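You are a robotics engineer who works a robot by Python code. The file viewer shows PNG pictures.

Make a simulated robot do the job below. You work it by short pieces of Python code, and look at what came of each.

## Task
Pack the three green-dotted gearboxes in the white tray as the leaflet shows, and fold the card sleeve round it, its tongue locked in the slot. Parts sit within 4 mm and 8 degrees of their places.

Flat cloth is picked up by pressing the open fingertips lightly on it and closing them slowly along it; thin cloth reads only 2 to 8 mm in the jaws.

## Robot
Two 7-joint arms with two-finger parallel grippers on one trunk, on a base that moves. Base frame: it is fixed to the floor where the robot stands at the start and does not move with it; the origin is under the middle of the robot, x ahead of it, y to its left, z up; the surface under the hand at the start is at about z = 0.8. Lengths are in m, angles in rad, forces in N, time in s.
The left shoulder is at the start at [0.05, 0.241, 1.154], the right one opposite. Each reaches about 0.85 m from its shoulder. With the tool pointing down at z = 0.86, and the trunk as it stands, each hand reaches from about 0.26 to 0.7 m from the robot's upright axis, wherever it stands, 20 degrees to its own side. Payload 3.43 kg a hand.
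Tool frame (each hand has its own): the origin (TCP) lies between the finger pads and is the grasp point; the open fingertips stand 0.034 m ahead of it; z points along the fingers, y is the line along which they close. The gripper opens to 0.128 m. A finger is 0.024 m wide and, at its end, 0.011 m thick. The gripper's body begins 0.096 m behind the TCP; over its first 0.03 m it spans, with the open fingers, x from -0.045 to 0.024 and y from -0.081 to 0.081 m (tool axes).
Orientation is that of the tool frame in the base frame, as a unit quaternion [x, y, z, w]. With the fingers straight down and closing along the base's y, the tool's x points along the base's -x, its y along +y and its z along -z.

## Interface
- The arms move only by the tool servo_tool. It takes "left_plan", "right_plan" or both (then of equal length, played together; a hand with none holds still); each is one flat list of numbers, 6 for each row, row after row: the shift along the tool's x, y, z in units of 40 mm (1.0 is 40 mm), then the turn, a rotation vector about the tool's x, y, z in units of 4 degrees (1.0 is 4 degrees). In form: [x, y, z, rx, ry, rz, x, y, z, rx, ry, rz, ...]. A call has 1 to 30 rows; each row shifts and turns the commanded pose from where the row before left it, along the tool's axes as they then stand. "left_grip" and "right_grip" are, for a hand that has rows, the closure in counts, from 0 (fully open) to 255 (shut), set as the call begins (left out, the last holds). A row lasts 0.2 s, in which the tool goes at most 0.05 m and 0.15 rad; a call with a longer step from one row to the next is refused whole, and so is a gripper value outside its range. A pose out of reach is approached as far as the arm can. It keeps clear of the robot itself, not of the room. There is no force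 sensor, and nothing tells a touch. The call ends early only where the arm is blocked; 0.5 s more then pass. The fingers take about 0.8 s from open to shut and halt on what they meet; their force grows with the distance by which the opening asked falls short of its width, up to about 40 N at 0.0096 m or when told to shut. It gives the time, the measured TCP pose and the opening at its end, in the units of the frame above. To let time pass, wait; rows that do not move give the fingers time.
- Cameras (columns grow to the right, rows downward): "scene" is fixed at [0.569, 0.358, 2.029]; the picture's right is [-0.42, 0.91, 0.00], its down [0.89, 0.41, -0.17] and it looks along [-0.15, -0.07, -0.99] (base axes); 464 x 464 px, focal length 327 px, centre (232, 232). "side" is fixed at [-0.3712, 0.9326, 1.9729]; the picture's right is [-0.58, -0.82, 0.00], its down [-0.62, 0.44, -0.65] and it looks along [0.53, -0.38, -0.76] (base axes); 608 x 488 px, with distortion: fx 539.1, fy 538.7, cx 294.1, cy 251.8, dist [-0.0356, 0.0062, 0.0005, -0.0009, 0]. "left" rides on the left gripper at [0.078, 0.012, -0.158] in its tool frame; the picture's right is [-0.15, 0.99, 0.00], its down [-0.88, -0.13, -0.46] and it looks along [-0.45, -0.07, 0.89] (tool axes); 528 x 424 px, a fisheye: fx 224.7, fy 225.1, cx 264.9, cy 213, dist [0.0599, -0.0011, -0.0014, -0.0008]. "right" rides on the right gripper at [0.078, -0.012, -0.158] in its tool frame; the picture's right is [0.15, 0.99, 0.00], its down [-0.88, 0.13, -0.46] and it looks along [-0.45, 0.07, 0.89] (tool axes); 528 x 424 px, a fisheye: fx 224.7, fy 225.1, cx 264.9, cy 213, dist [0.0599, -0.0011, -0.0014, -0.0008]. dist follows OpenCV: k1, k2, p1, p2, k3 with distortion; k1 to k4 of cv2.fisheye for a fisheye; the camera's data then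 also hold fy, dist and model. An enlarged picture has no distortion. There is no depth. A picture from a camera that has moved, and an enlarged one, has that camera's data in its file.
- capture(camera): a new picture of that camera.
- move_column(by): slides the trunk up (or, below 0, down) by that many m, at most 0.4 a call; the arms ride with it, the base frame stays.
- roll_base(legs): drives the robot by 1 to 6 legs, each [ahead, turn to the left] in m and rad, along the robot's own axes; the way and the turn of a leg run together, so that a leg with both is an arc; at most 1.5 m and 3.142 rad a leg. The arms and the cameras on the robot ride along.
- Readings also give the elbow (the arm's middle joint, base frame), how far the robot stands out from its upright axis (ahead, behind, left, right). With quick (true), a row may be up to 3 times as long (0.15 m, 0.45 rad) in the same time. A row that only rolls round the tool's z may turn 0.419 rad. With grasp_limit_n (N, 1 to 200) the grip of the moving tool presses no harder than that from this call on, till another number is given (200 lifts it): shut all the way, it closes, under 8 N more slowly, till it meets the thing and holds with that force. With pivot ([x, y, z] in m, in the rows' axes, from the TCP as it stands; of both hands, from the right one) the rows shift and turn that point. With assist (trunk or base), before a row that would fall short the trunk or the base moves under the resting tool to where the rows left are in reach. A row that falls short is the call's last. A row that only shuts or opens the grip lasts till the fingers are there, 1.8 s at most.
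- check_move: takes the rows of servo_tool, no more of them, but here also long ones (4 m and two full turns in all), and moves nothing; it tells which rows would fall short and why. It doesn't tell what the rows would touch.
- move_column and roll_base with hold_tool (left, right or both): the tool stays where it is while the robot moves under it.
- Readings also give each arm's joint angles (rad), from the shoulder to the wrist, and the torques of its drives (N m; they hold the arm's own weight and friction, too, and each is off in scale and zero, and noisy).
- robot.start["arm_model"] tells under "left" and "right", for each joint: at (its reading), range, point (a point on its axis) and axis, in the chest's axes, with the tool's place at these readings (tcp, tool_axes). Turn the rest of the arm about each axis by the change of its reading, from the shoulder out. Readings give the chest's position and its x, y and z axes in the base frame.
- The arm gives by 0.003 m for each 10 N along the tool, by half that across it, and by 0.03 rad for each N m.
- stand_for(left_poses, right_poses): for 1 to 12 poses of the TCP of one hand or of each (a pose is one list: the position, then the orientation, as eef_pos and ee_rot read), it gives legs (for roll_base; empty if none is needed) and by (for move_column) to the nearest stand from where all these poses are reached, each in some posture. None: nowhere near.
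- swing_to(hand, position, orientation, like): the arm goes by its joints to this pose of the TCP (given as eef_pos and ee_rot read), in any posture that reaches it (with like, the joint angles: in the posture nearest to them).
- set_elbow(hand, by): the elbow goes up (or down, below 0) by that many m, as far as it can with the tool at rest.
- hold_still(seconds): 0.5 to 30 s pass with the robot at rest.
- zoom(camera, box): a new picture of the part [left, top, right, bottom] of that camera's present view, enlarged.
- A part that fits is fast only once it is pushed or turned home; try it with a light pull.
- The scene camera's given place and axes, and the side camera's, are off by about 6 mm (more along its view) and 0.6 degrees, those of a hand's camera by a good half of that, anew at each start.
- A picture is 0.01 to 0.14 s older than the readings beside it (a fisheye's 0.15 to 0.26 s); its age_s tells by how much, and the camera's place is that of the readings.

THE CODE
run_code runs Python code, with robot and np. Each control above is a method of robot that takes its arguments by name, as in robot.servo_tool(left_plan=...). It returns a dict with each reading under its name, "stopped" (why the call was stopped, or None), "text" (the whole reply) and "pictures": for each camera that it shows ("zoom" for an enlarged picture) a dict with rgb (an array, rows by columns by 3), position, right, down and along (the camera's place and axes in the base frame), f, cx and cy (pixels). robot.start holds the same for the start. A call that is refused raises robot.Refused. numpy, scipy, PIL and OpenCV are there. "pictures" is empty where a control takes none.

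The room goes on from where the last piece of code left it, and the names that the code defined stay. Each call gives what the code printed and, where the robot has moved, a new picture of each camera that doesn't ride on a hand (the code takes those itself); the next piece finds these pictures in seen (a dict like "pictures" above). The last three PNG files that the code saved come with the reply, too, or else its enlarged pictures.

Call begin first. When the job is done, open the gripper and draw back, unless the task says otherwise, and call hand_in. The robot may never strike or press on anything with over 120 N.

Request:
begin()

```text
The code runs in /workdir/runs/start0.
t: 0.0
left_eef_pos: [0.3847, 0.3102, 1.0939]
left_ee_rot: [0.0, 1.0, 0.0, 0.0]
left_grip_width: 0.128
left_joint angles: [-0.356, 2.232, 0.62, 1.913, 2.204, -1.515, 0.646]
left_joint torques: [6.58, 8.26, 6.73, -2.39, 0.07, -0.08, -0.05]
left_elbow: [0.1328, 0.4792, 1.3335]
right_eef_pos: [0.3718, -0.0254, 1.0618]
right_ee_rot: [0.0, 1.0, 0.0, 0.001]
right_grip_width: 0.1281
right_joint angles: [1.752, 0.295, -1.304, 1.789, -1.325, 1.838, -1.592]
right_joint torques: [11.35, -0.31, 7.18, -2.68, 0.17, -0.02, 0.08]
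right_elbow: [0.3451, -0.3135, 1.2163]
trunk travel left (down, up): [-0.325, 0.076]
robot x, y, heading: [-0.0023, -0.0029, 0.006]
stands out: [0.432, 0.28, 0.553, 0.371]
chest position: [0.0001, -0.0001, 1.1536]
chest axes: [[1.0, 0.0, 0.0], [0.0, 1.0, 0.0], [0.0, 0.0, 1.0]]
at 0 s; pictures: scene, side
```

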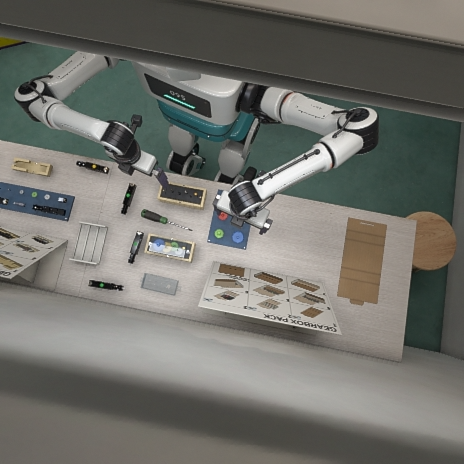

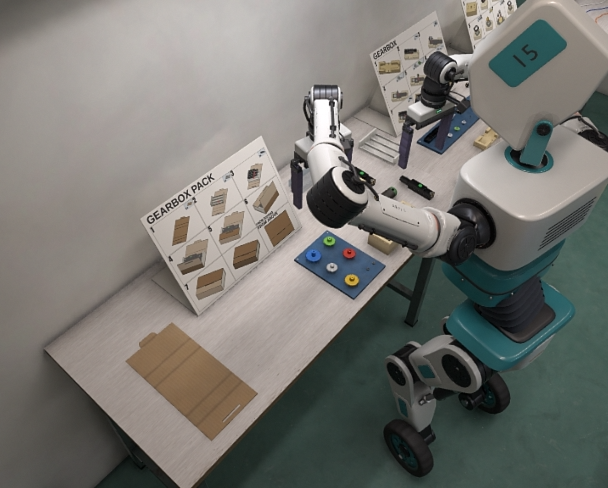

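```python
from PIL import Image
import cv2, os
print(robot.start.keys())
print(robot.start['arm_model'])
def save(p,name,s=1):
    im=Image.fromarray(p['rgb'] if isinstance(p,dict) else p)
    if s!=1: im=im.resize((int(im.width*s),int(im.height*s)),Image.LANCZOS)
    im.save(name)
r=robot.zoom(camera='side',box=[130,125,310,320]); save(r['pictures']['zoom'],'a.png'); print({k:(v if k!='rgb' else v.shape) for k,v in r['pictures']['zoom'].items()})
r=robot.zoom(camera='scene',box=[190,230,350,360]); save(r['pictures']['zoom'],'b.png')
r=robot.zoom(camera='scene',box=[50,140,220,310]); save(r['pictures']['zoom'],'c.png')
print(r['text'])
```

```text
dict_keys(['stopped', 'text', 't', 'left_eef_pos', 'left_ee_rot', 'left_grip_width', 'left_joint angles', 'left_joint torques', 'left_elbow', 'right_eef_pos', 'right_ee_rot', 'right_grip_width', 'right_joint angles', 'right_joint torques', 'right_elbow', 'trunk travel left (down, up)', 'robot x, y, heading', 'stands out', 'chest position', 'chest axes', 'pictures', 'arm_model'])
{'left': {'at': [-0.3564, 2.23193, 0.62012, 1.91218, 2.204, -1.51512, 0.6463], 'range': [[-1.15192, 2.96706], [-0.40143, 2.56563], [-2.56563, 2.56563], [0.03491, 2.51327], [-2.86234, 2.86234], [-2.00713, 2.00713], [-3.00197, 3.00197]], 'point': [[0.05, 0.1768, 0.0], [0.05, 0.2412, 0.0], [0.0699, 0.3146, 0.0535], [0.1349, 0.4787, 0.1813], [0.2217, 0.4335, 0.1878], [0.3844, 0.311, 0.1766], [0.3844, 0.311, 0.1216]], 'axis': [[0.0, -1.0, 0.0], [0.9371, 0.0, -0.349], [-0.2143, -0.7893, -0.5755], [0.3205, 0.4997, -0.8047], [-0.7977, 0.6005, 0.0553], [-0.6015, -0.7989, -0.0004], [-0.0005, -0.0001, 1.0]], 'slides': [False, False, False, False, False, False, False], 'tcp': [0.3845, 0.311, -0.0594], 'tool_axes': [[-1.0, -0.001, -0.0005], [-0.001, 1.0, 0.0001], [0.0005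, 0.0001, -1.0]]}, 'right': {'at': [1.75196, 0.29566, -1.30446, 1.78844, -1.32453, 1.8387, -1.59157], 'range': [[-1.15192, 2.96706], [-0.40143, 2.56563], [-2.56563, 2.56563], [0.03491, 2.51327], [-2.86234, 2.86234], [-2.00713, 2.00713], [-3.00197, 3.00197]], 'point': [[0.05, -0.1767, 0.0], [0.05, -0.2411, 0.0], [0.1375, -0.2682, 0.016], [0.3463, -0.313, 0.0596], [0.3676, -0.2222, 0.0898], [0.3718, -0.0255, 0.1438], [0.3718, -0.0255, 0.0888]], 'axis': [[0.0, -1.0, 0.0], [0.1802, 0.0, -0.9836], [0.941, -0.2913, 0.1724], [-0.2492, -0.2517, 0.9352], [0.0205, 0.964, 0.265], [-0.9998, 0.0213, 0.0], [0.0, 0.0003, -1.0]], 'slides': [False, False, False, False, False, False, False], 'tcp': [0.3718, -0.0254, -0.0922], 'tool_axes': [[-1.0, 0.0004, 0.0], [0.0004, 1.0, 0.0003], [0.0, 0.0003, -1.0]]}}
{'position': array([-0.3712,  0.9326,  1.9729]), 'right': array([-0.5764, -0.8172,  0.    ]), 'down': array([-0.6178,  0.4357, -0.6546]), 'along': array([ 0.5349, -0.3773, -0.756 ]), 'f': 1337.7, 'cx': 488.5, 'cy': 316.5, 'age_s': 0.057, 'rgb': (486, 608, 3)}
2.73 times; it has an f, cx and cy of its own
at 0 s; pictures: a.png, b.png, c.png
```

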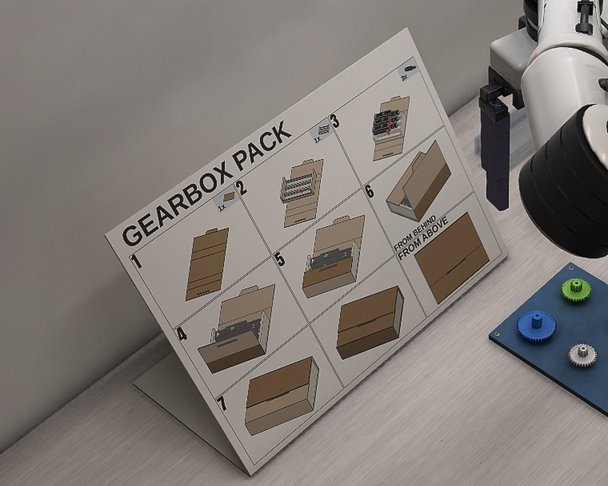

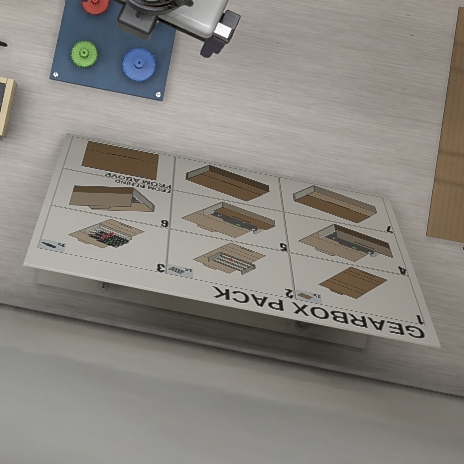

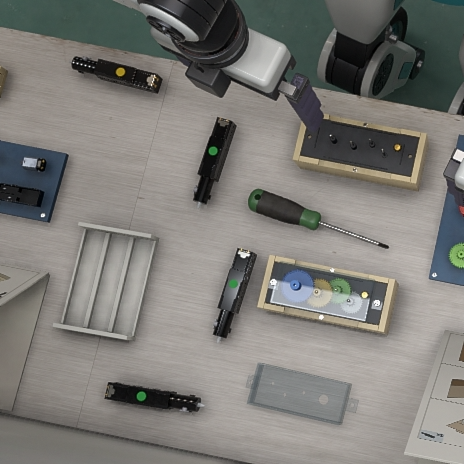

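```python
r=robot.zoom(camera='side',box=[165,185,265,265]); save(r['pictures']['zoom'],'a.png',1.5)
r=robot.zoom(camera='side',box=[205,150,305,230]); save(r['pictures']['zoom'],'b.png',1.5)
r=robot.zoom(camera='side',box=[175,230,275,310]); save(r['pictures']['zoom'],'c.png',1.5)
print(r['text'])
```

```text
6.07 times; it has an f, cx and cy of its own
at 0 s; pictures: a.png, b.png, c.png
```

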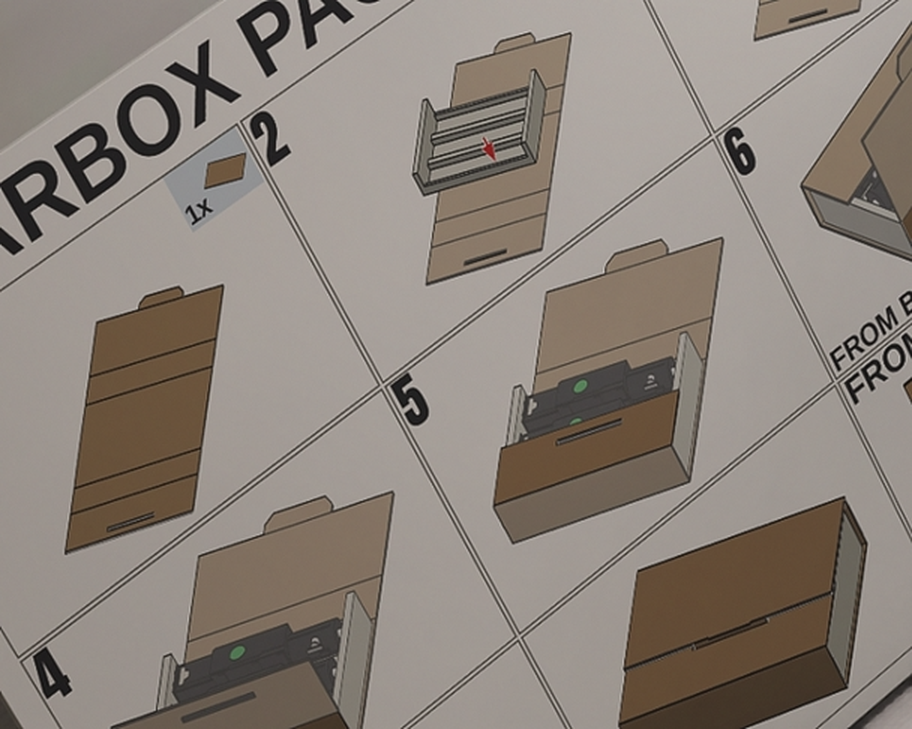

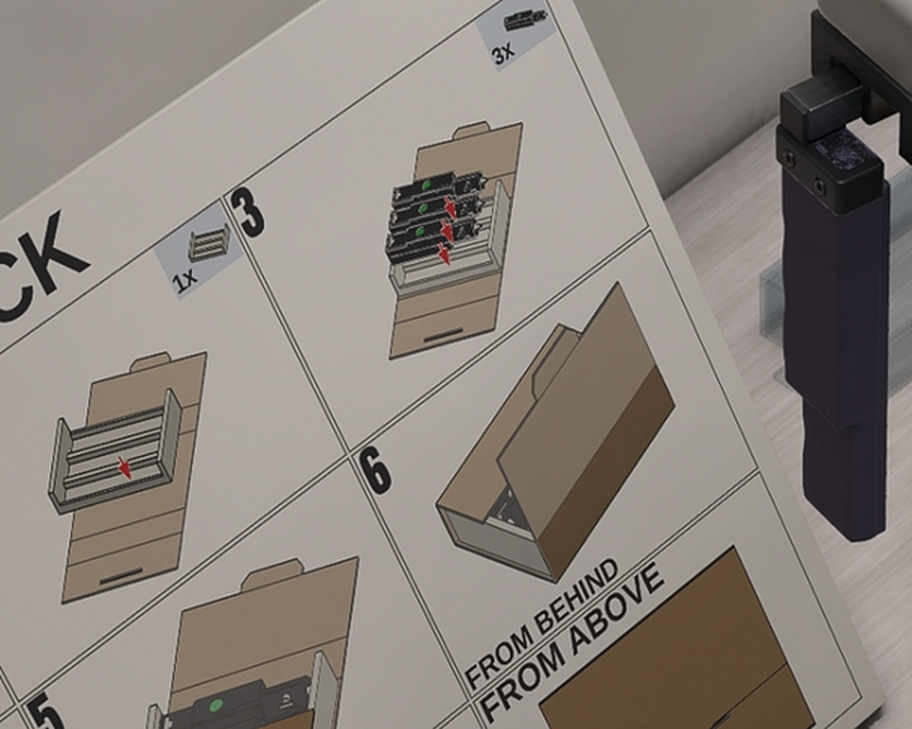

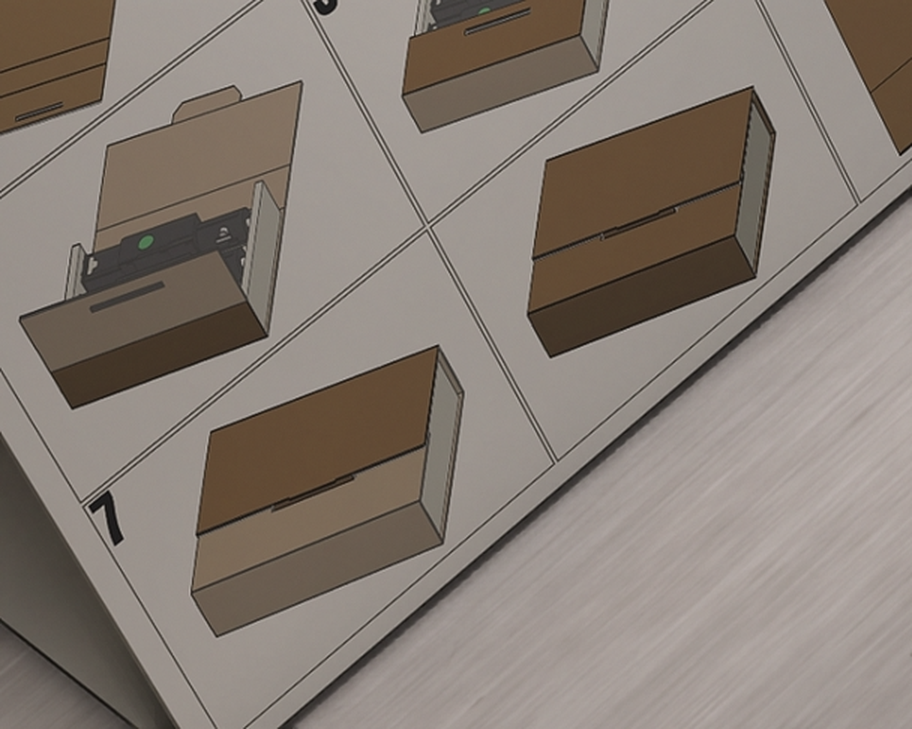

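```python
from scipy.spatial.transform import Rotation as Rot
import time
def ray(p,u,v):
    f=p['f']; fy=p.get('fy',f)
    dist=p.get('dist',None); model=p.get('model',None)
    K=np.array([[f,0,p['cx']],[0,fy,p['cy']],[0,0,1.]])
    pt=np.array([[[u,v]]],float)
    if dist is None: x,y=(u-p['cx'])/f,(v-p['cy'])/fy
    elif len(dist)==4: x,y=cv2.fisheye.undistortPoints(pt,K,np.array(dist,float))[0,0]
    else: x,y=cv2.undistortPoints(pt,K,np.array(dist,float))[0,0]
    d=x*np.array(p['right'])+y*np.array(p['down'])+np.array(p['along'])
    return np.array(p['position']),d/np.linalg.norm(d)
def onz(p,u,v,z):
    o,d=ray(p,u,v); return o+d*(z-o[2])/d[2]
def proj(p,P):
    P=np.atleast_2d(np.array(P,float))-np.array(p['position'])
    c=np.stack([P@np.array(p['right']),P@np.array(p['down']),P@np.array(p['along'])],1)
    f=p['f']; fy=p.get('fy',f); dist=p.get('dist',None)
    K=np.array([[f,0,p['cx']],[0,fy,p['cy']],[0,0,1.]])
    if dist is None: return np.stack([c[:,0]/c[:,2]*f+p['cx'],c[:,1]/c[:,2]*fy+p['cy']],1)
    if len(dist)==4: return cv2.fisheye.projectPoints(c.reshape(-1,1,3),np.zeros(3),np.zeros(3),K,np.array(dist,float))[0][:,0]
    return cv2.projectPoints(c,np.zeros(3),np.zeros(3),K,np.array(dist,float))[0][:,0]
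def tri(obs):
    A=np.zeros((3,3));b=np.zeros(3);rs=[]
    for p,u,v in obs:
        o,d=ray(p,u,v);M=np.eye(3)-np.outer(d,d);A+=M;b+=M@o;rs.append((o,d))
    X=np.linalg.solve(A,b)
    return X,[float(np.linalg.norm(np.cross(X-o,d))) for o,d in rs]
np.set_printoptions(precision=4,suppress=True,linewidth=150)
S=robot.start['pictures']['scene']; D=robot.start['pictures']['side']
print({k:v for k,v in D.items() if k!='rgb'})
for n,(u,v) in dict(tray=(89,243),g1=(128,196),g2=(135,244),g3=(102,285),gy=(94,167),sl1=(349,218),sl2=(386,225),sl3=(377,304),sl4=(338,296),tabl_near_l=(417,222),far_l=(402,361),near_r=(0,141),leaf1=(198,308),leaf2=(214,262),leaf3=(322,281),leaf4=(341,335)).items():
    print(n,onz(S,u,v,0.8))
r=robot.zoom(camera='scene',box=[310,205,420,315]); Z1=r['pictures']['zoom']; save(Z1,'a.png',2)
r=robot.zoom(camera='side',box=[115,315,270,445]); Z2=r['pictures']['zoom']; save(Z2,'b.png',1.5)
r=robot.zoom(camera='scene',box=[55,205,135,285]); Z3=r['pictures']['zoom']; save(Z3,'c.png',2)
```

```text
{'position': array([-0.3712,  0.9326,  1.9729]), 'right': array([-0.5764, -0.8172,  0.    ]), 'down': array([-0.6178,  0.4357, -0.6546]), 'along': array([ 0.5349, -0.3773, -0.756 ]), 'f': 539.1, 'cx': 294.1, 'cy': 251.8, 'fy': 538.7, 'dist': array([-0.0356,  0.0062,  0.0005, -0.0009,  0.    ]), 'model': 'radial', 'age_s': 0.057}
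tray [ 0.6456 -0.2038  0.8   ]
g1 [ 0.4205 -0.1559  0.8   ]
g2 [ 0.5758 -0.0438  0.8   ]
g3 [ 0.7631 -0.0837  0.8   ]
gy [ 0.3721 -0.333   0.8   ]
sl1 [0.1415 0.6553 0.8   ]
sl2 [0.1076 0.7937 0.8   ]
sl3 [0.3995 0.8666 0.8   ]
sl4 [0.4328 0.7259 0.8   ]
tabl_near_l [0.0468 0.8975 0.8   ]
far_l [0.549  1.0178 0.8   ]
near_r [ 0.4341 -0.7272  0.8   ]
leaf1 [0.6886 0.2759 0.8   ]
leaf2 [0.5117 0.257  0.8   ]
leaf3 [0.4069 0.6516 0.8   ]
leaf4 [0.5572 0.787  0.8   ]
at 0 s; pictures: a.png, b.png, c.png
```

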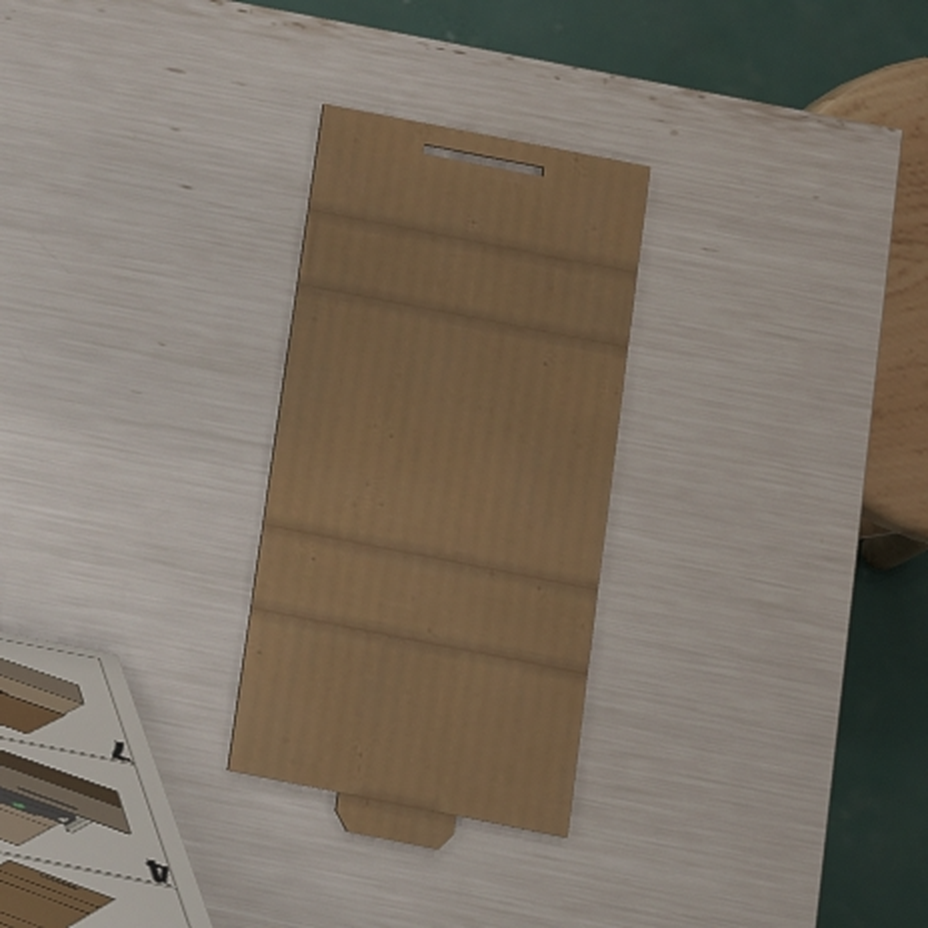

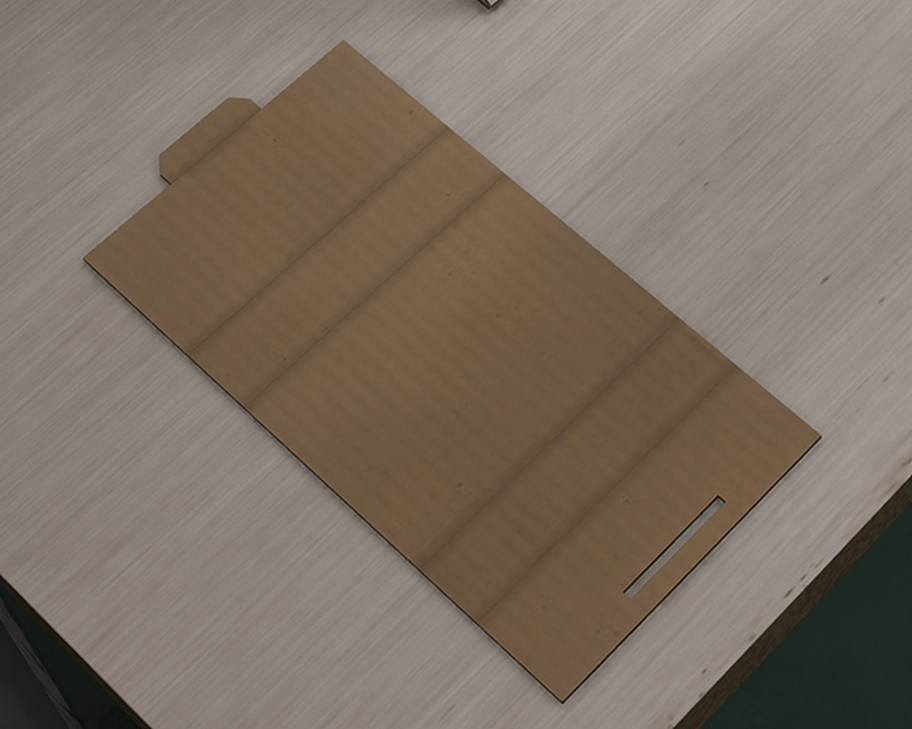

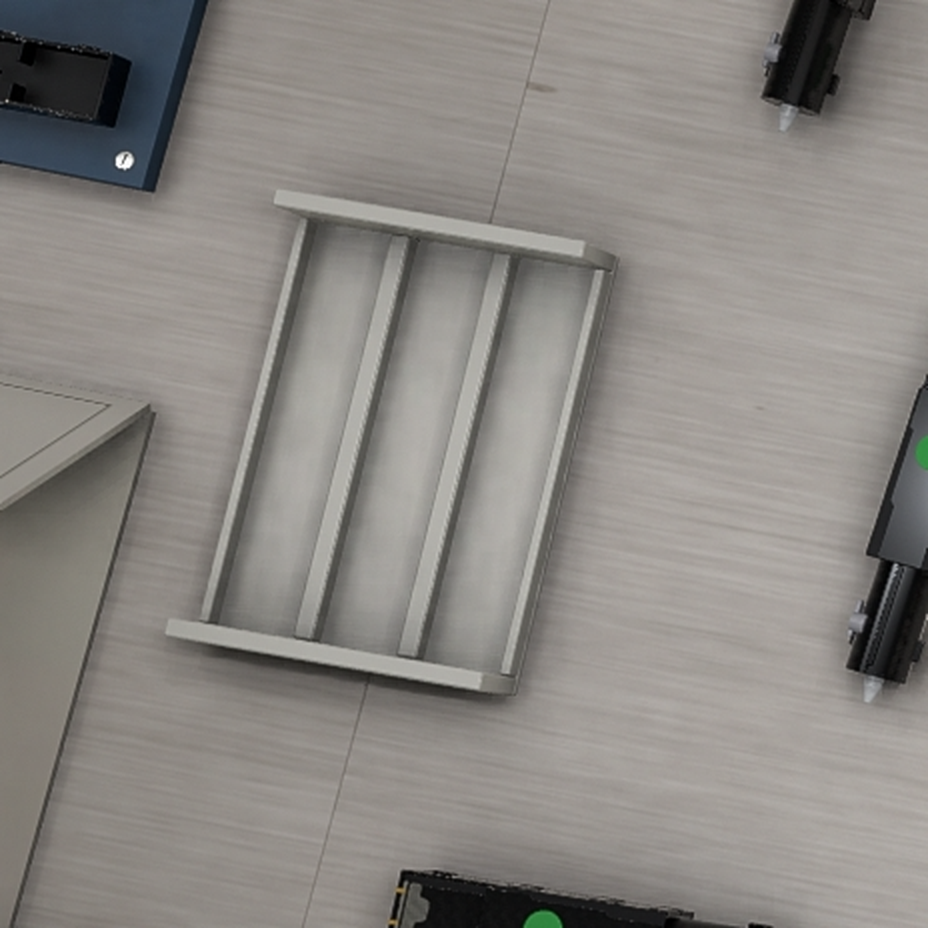

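```python
pts=dict(c1=((323,104),(822,436)),c2=((650,167),(563,701)),c3=((568,837),(84,259)),c4=((228,769),(344,40)),
 s1=((424,144),(719,495)),s2=((544,167),(623,592)))
for k,(a,b) in pts.items():
    print(k,tri([(Z1,a[0]/2,a[1]/2),(Z2,b[0]/1.5,b[1]/1.5)]),onz(Z1,a[0]/2,a[1]/2,.802),onz(Z2,b[0]/1.5,b[1]/1.5,.802))
o=onz(Z1,323/2,104/2,.802); e=onz(Z1,228/2,769/2,.802)-o; e/=np.linalg.norm(e); l=np.cross([0,0,1],e); print(e,np.degrees(np.arctan2(e[1],e[0])))
for k,a in dict(c2=(650,167),c3=(568,837),c4=(228,769),s1=(424,144),s2=(544,167),s3=(543,176),h1=(309,207),h2=(298,284),h3=(264,524),h4=(253,605),t1=(338,793),t2=(335,810),t3=(346,831),t4=(438,850),t5=(454,833),t6=(456,815),tab=(902,129),tab2=(240,2),tab3=(816,926)).items():
    d=onz(Z1,a[0]/2,a[1]/2,.802)-o; print(k,round(d@e,4),round(d@l,4))
for k,a in dict(a=(277,190),b=(586,241),c=(482,686),d=(166,633)).items(): print(k,onz(Z3,a[0]/2,a[1]/2,.835))
for k,a in dict(a=(619,258),b=(517,696)).items(): print(k,onz(Z3,a[0]/2,a[1]/2,.80))
```

```text
c1 (array([0.1443, 0.661 , 0.7975]), [0.009927623826535422, 0.009927623826535408]) [0.141  0.6513 0.802 ] [0.1474 0.6705 0.802 ]
c2 (array([0.1082, 0.8069, 0.7965]), [0.009609090589500352, 0.009609090589500538]) [0.106  0.7963 0.802 ] [0.1112 0.8156 0.802 ]
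c3 (array([0.4036, 0.881 , 0.7935]), [0.010945916634795407, 0.01094591663479551]) [0.4    0.8671 0.802 ] [0.4051 0.8904 0.802 ]
c4 (array([0.4397, 0.7345, 0.7958]), [0.011491694090979759, 0.011491694090979547]) [0.4351 0.7221 0.802 ] [0.4425 0.7449 0.802 ]
s1 (array([0.1442, 0.7099, 0.8012]), [0.011403848124628427, 0.011403848124628415]) [0.139  0.6996 0.802 ] [0.1498 0.7198 0.802 ]
s2 (array([0.1309, 0.7635, 0.8005]), [0.011524135753078566, 0.011524135753078715]) [0.1261 0.7527 0.802 ] [0.1365 0.7735 0.802 ]
[0.9722 0.2343 0.    ] 13.547712003491222
c2 -0.0 0.1492
c3 0.3024 0.1491
c4 0.3025 0.0
s1 0.0094 0.0475
s2 0.0094 0.1021
s3 0.0136 0.1022
h1 0.0484 0.0003
h2 0.0843 0.0003
h3 0.1938 0.0004
h4 0.23 0.0007
t1 0.3033 0.0485
t2 0.3108 0.0482
t3 0.3187 0.0541
t4 0.3189 0.0944
t5 0.3104 0.1003
t6 0.3026 0.1001
tab -0.0399 0.2593
tab2 -0.0399 -0.0438
tab3 0.3189 0.2589
a [ 0.588  -0.2615  0.835 ]
b [ 0.561  -0.1635  0.835 ]
c [ 0.6999 -0.1251  0.835 ]
d [ 0.727  -0.2234  0.835 ]
a [ 0.5612 -0.1662  0.8   ]
b [ 0.7018 -0.1274  0.8   ]
at 0 s; pictures: none, as the robot has not moved
```

```python
ST=dict(robot.start)
def upd(r):
    for k,v in r.items():
        if k not in('pictures',): ST[k]=v
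    if r.get('stopped'): print('STOPPED:',r['stopped'])
    return r
def pose(h):
    return np.array(ST[h+'_eef_pos'],float),Rot.from_quat(ST[h+'_ee_rot'])
def Rdown(yaw):
    # fingers down; yaw 0: closing along base y, camera on the -x side
    return Rot.from_euler('z',yaw,degrees=True)*Rot.from_quat([0,1,0,0])
def mkrows(p0,R0,poses):
    rows=[]
    for p,R in poses:
        rows.append(np.r_[R0.inv().apply(p-p0)/0.04,(R0.inv()*R).as_rotvec()/np.radians(4)]); p0,R0=p,R
    return rows
def interp(p0,R0,p1,R1,step=0.03,rstep=0.1,n=None):
    rv=(R0.inv()*R1).as_rotvec()
    if n is None: n=max(1,int(np.ceil(max(np.linalg.norm(p1-p0)/step,np.linalg.norm(rv)/rstep)-1e-9)))
    return [(p0+(p1-p0)*k/n,R0*Rot.from_rotvec(rv*k/n)) for k in range(1,n+1)]
def play(h,poses,grip=None,start=None,**kw):
    p0,R0=start if start is not None else pose(h)
    rows=mkrows(p0,R0,poses)
    for i in range(0,len(rows),30):
        a={h+'_plan':[float(x) for x in np.concatenate(rows[i:i+30])]}
        if grip is not None: a[h+'_grip']=int(grip)
        r=upd(robot.servo_tool(**a,**kw))
        if r['stopped']: print(r['text']); break
    return r
def go(h,p=None,R=None,step=0.03,rstep=0.1,grip=None,quiet=False,**kw):
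    p0,R0=pose(h)
    p=p0 if p is None else np.array(p,float); R=R0 if R is None else R
    r=play(h,interp(p0,R0,p,R,step,rstep),grip,**kw)
    p1,R1=pose(h)
    if not quiet: print(h,'at',p1,'err mm',np.round((p1-p)*1e3,1),'rot deg',np.round(np.degrees((R1*R.inv()).as_rotvec()),2),'w',ST[h+'_grip_width'])
    return r
def grip(h,c,**kw):
    r=upd(robot.servo_tool(**{h+'_plan':[0]*6,h+'_grip':int(c)},**kw)); print(h,'width',ST[h+'_grip_width']); return r
def cnt(w): return int(round(255*(1-w/0.128)))
def cap(c,name=None,s=1):
    r=upd(robot.capture(camera=c)); p=r['pictures'][c]
    if name: save(p,name,s)
    return p
def zoom(c,box,name=None,s=1):
    r=upd(robot.zoom(camera=c,box=[int(round(b)) for b in box])); p=r['pictures']['zoom']
    if name: save(p,name,s)
    return p
R1=cap('right','a.png',2); L1=cap('left','b.png',2)
print({k:v for k,v in R1.items() if k!='rgb'})
```

```text
{'position': array([ 0.2951, -0.0376,  1.2193]), 'right': array([-0.1461,  0.9893,  0.0005]), 'down': array([0.8806, 0.1298, 0.4558]), 'along': array([ 0.4509,  0.067 , -0.8901]), 'f': 224.7, 'cx': 264.9, 'cy': 213.0, 'fy': 225.1, 'dist': array([ 0.0599, -0.0011, -0.0014, -0.0008]), 'model': 'fisheye', 'age_s': 0.226}
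at 0 s; pictures: a.png, b.png
```

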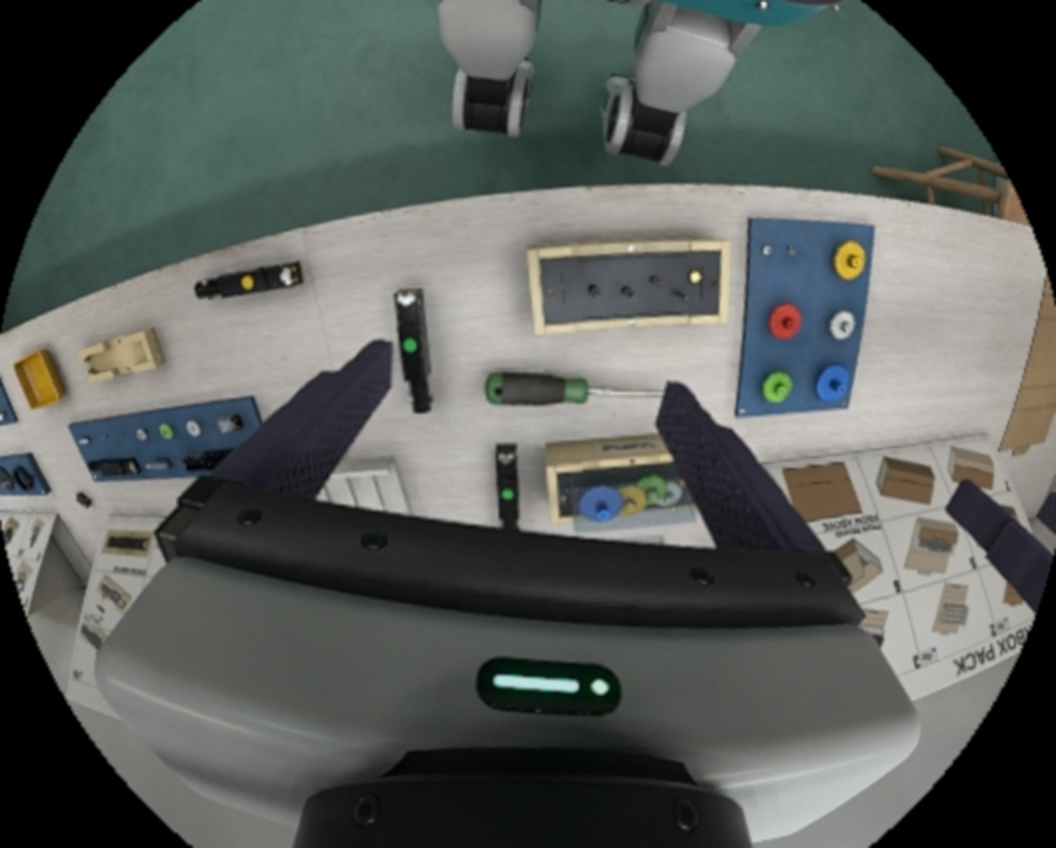

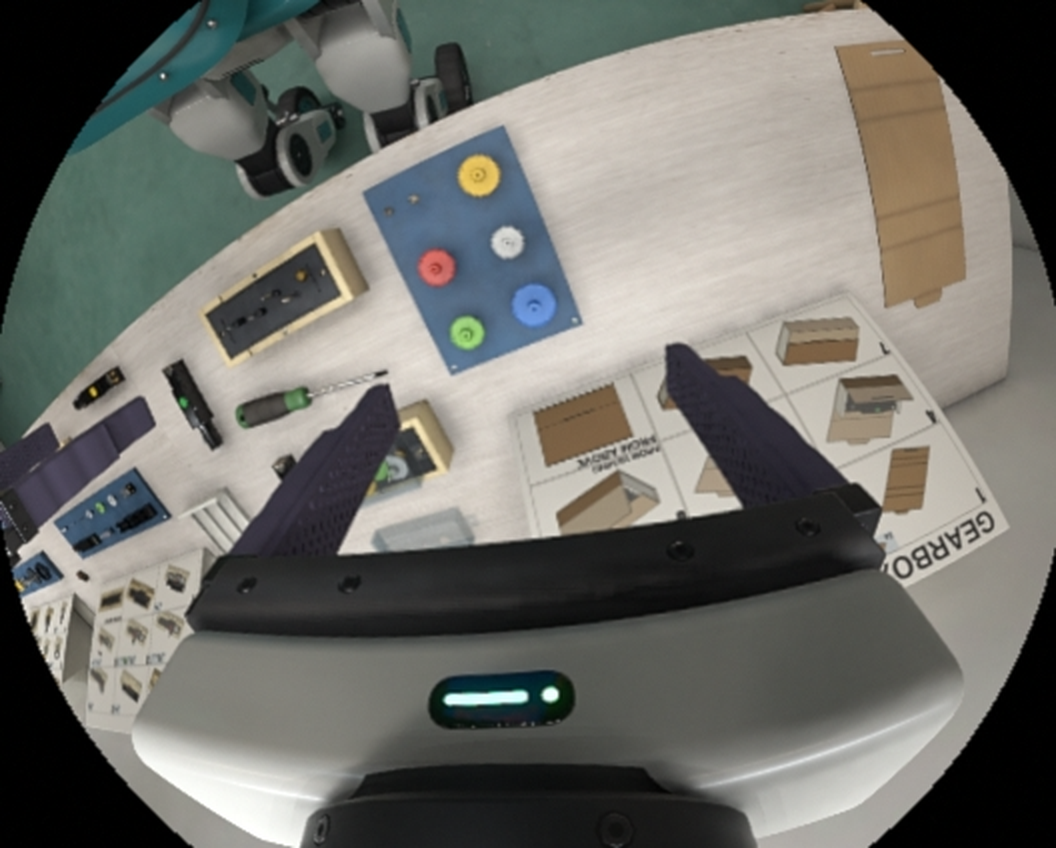

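```python
TH=13.55
def Rt(yaw,pitch=0,roll=0):
    # yaw about base z; pitch>0 points the fingers forward (along yaw); roll about tool z
    return Rot.from_euler('z',yaw,degrees=True)*Rot.from_euler('y',-pitch,degrees=True)*Rot.from_quat([0,1,0,0])*Rot.from_euler('z',roll,degrees=True)
print(Rt(0,45).as_matrix())
def check(h,poses):
    p0,R0=pose(h); rows=mkrows(p0,R0,poses)
    r=robot.check_move(**{h+'_plan':[float(x) for x in np.concatenate(rows)]}); print(r['text']); return r
check('left',[(np.array([0.44,0.40,1.10]),Rt(TH,50))])
go('left',[0.44,0.40,1.10],Rt(TH,50))
L2=cap('left','a.png',2)
```

```text
[[-0.7071  0.      0.7071]
 [ 0.      1.      0.    ]
 [-0.7071  0.     -0.7071]]
every row is in reach
left at [0.4399 0.4011 1.1018] err mm [-0.1  1.1  1.8] rot deg [-0.04 -0.04 -0.14] w 0.128
at 2 s; pictures: scene, side, a.png
```

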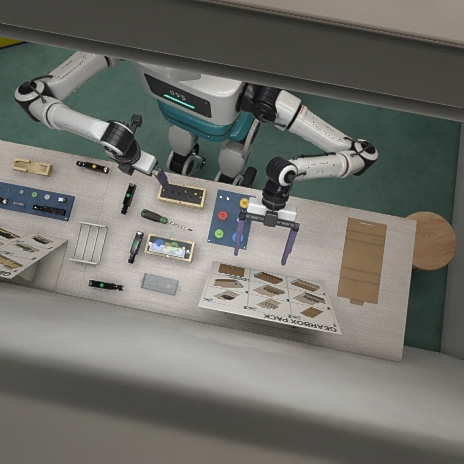

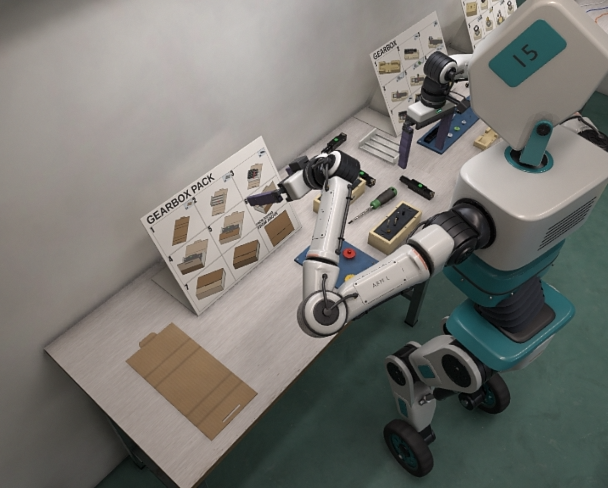

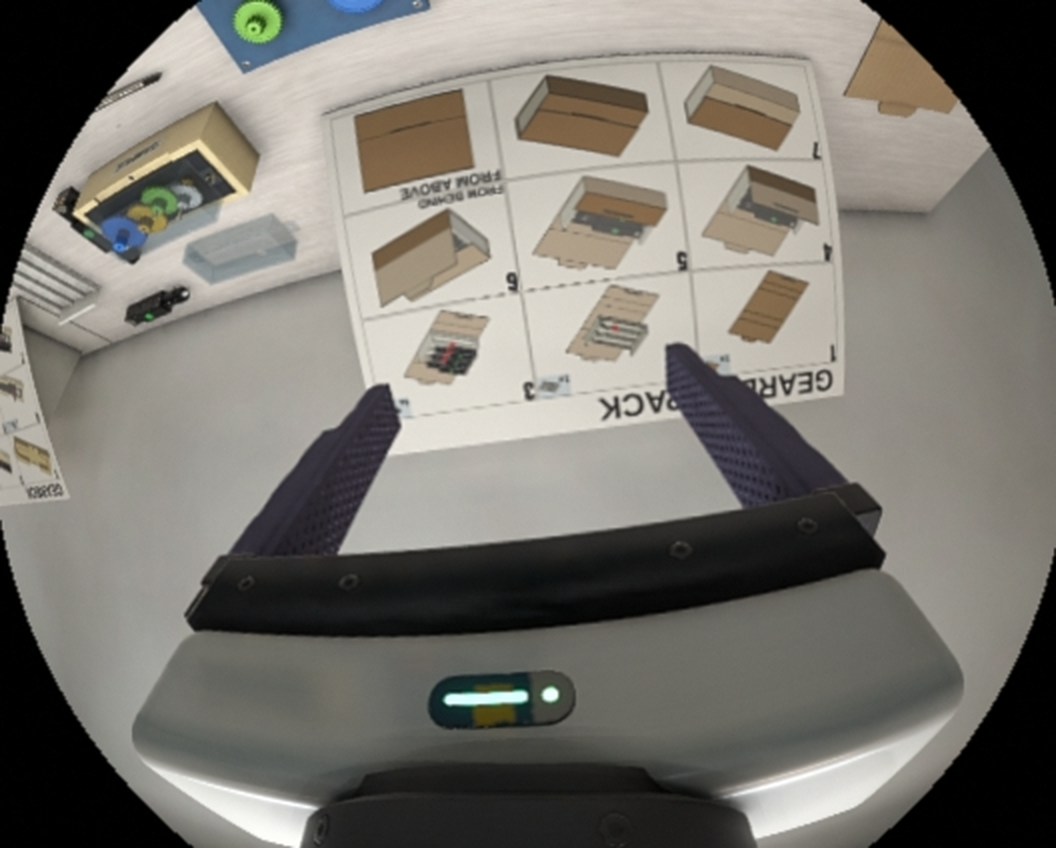

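```python
def zc(c,u,v,w,name,s=2,flip=False):
    asp={'left':424/528,'right':424/528,'scene':1,'side':488/608}[c]
    p=zoom(c,[u-w/2,v-w*asp/2,u+w/2,v+w*asp/2])
    save(p['rgb'][::-1,::-1].copy() if flip else p,name,s); return p
zc('left',225,174,80,'a.png',2,True); zc('left',301,112,88,'b.png',2,True); zc('left',216,128,88,'c.png',2,True);
```

```text
at 2 s; pictures: a.png, b.png, c.png
```

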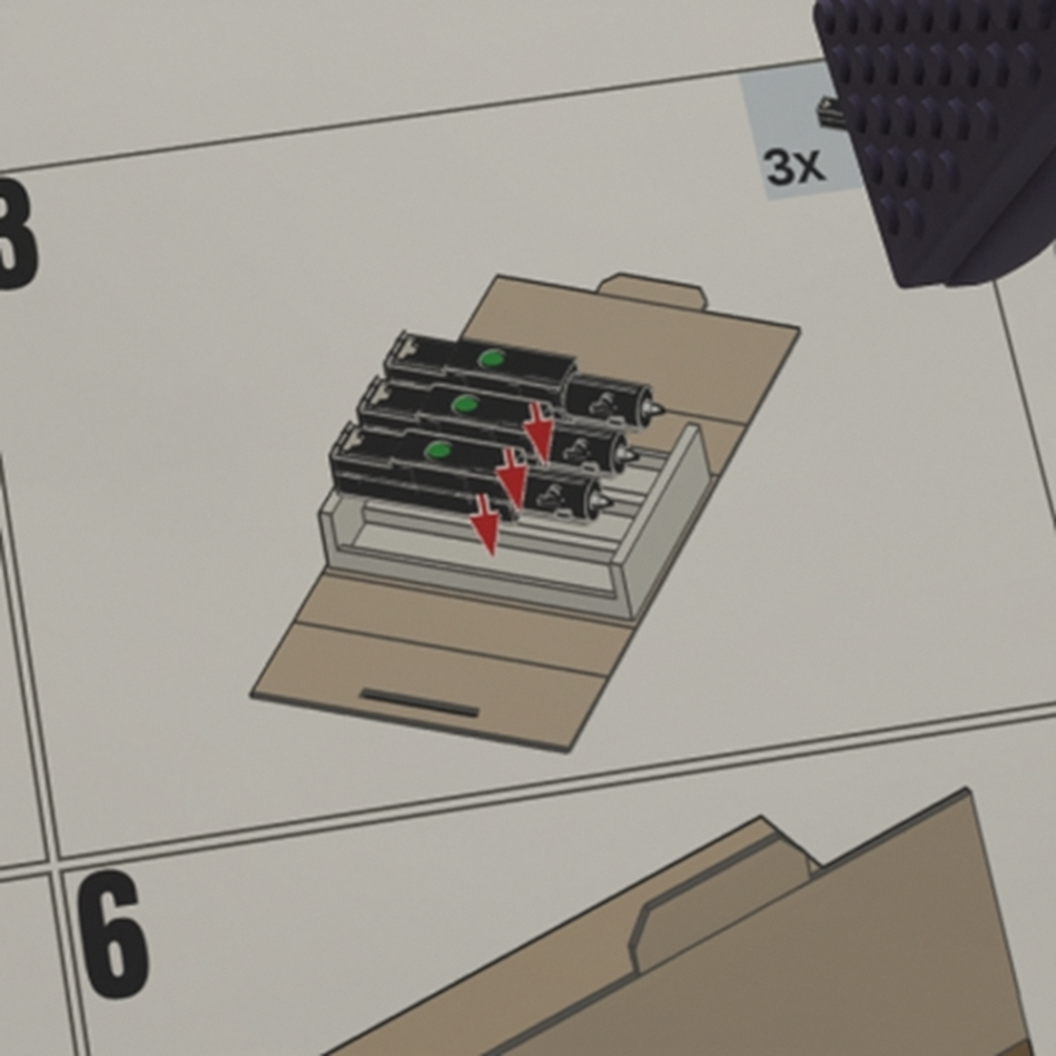

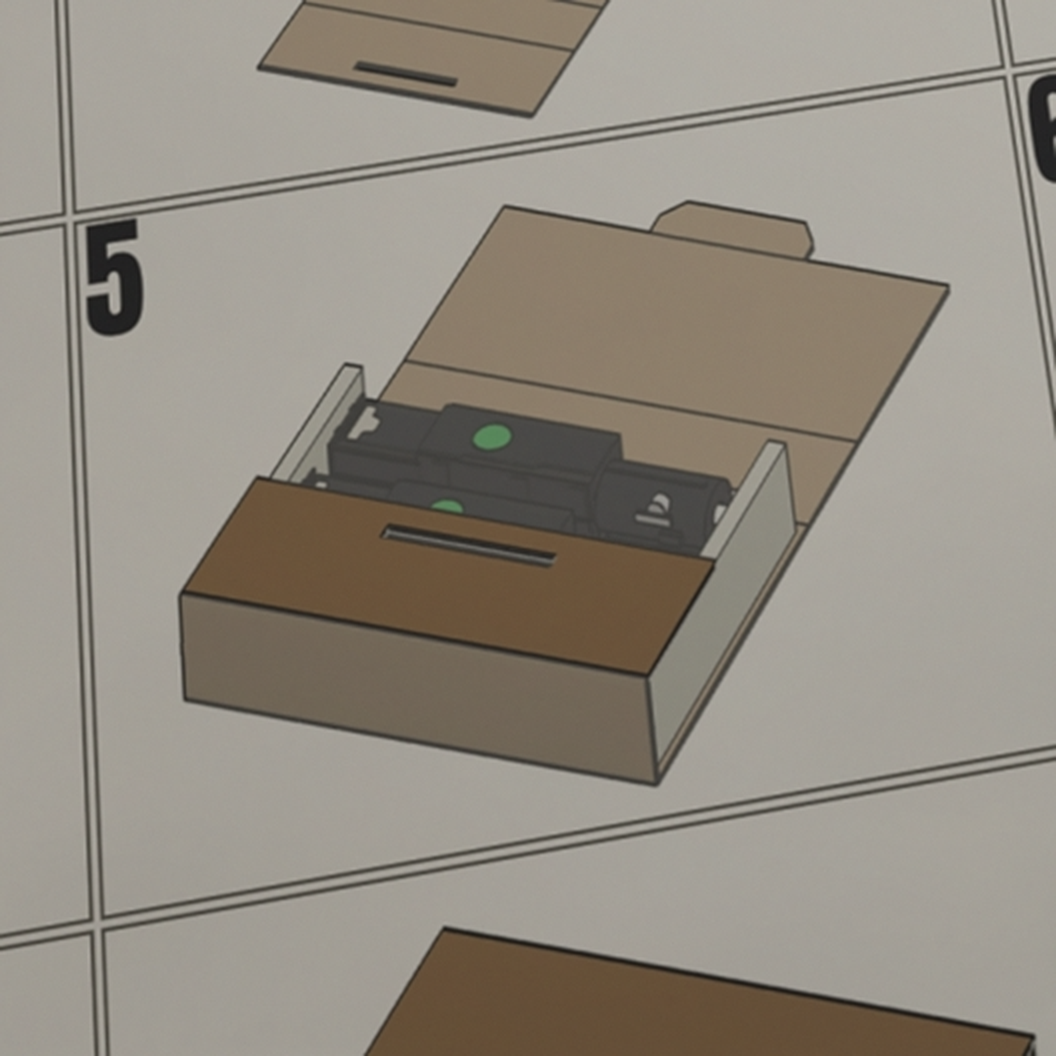

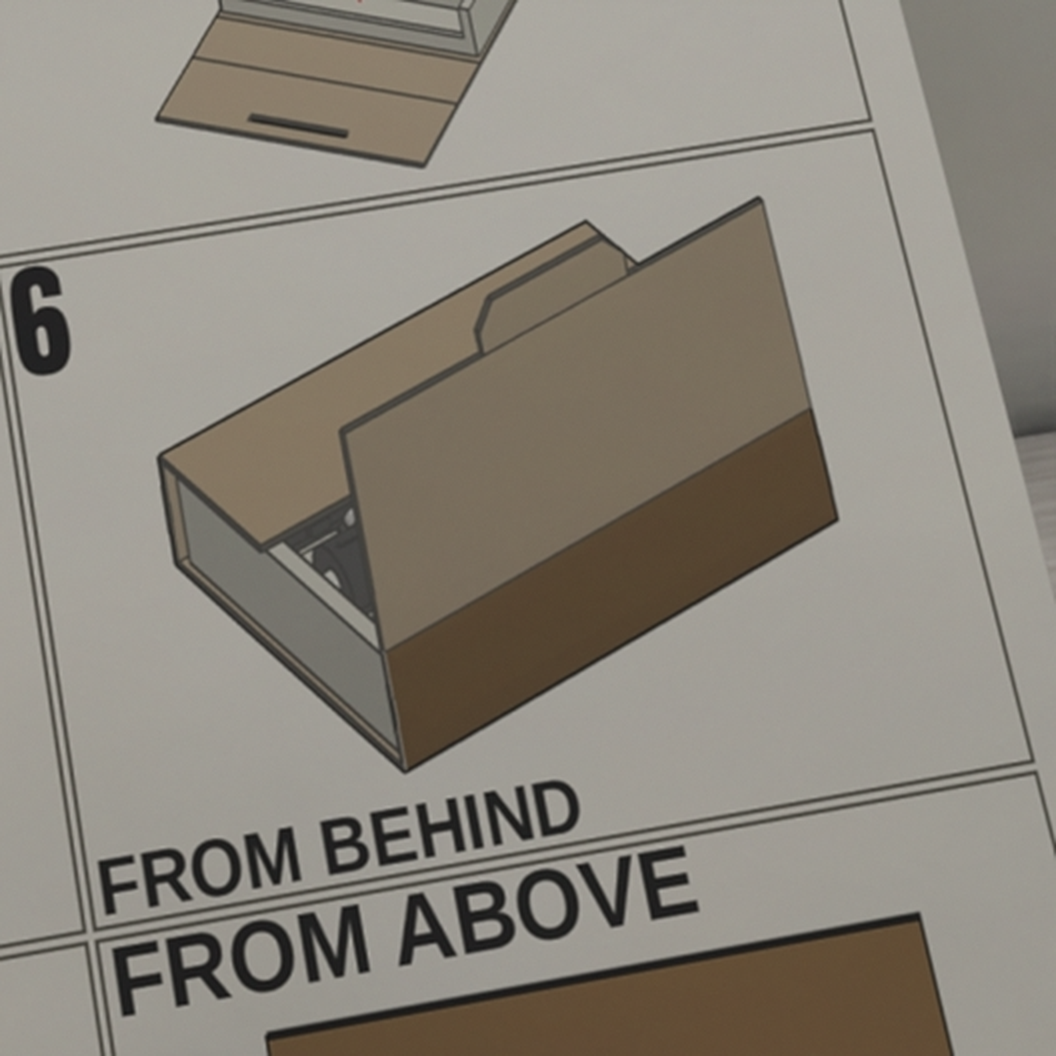

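```python
zc('left',208,72,88,'a.png',2,True); zc('left',291,58,88,'b.png',2,True); zc('left',305,162,88,'c.png',2,True);
```

```text
at 2 s; pictures: a.png, b.png, c.png
```

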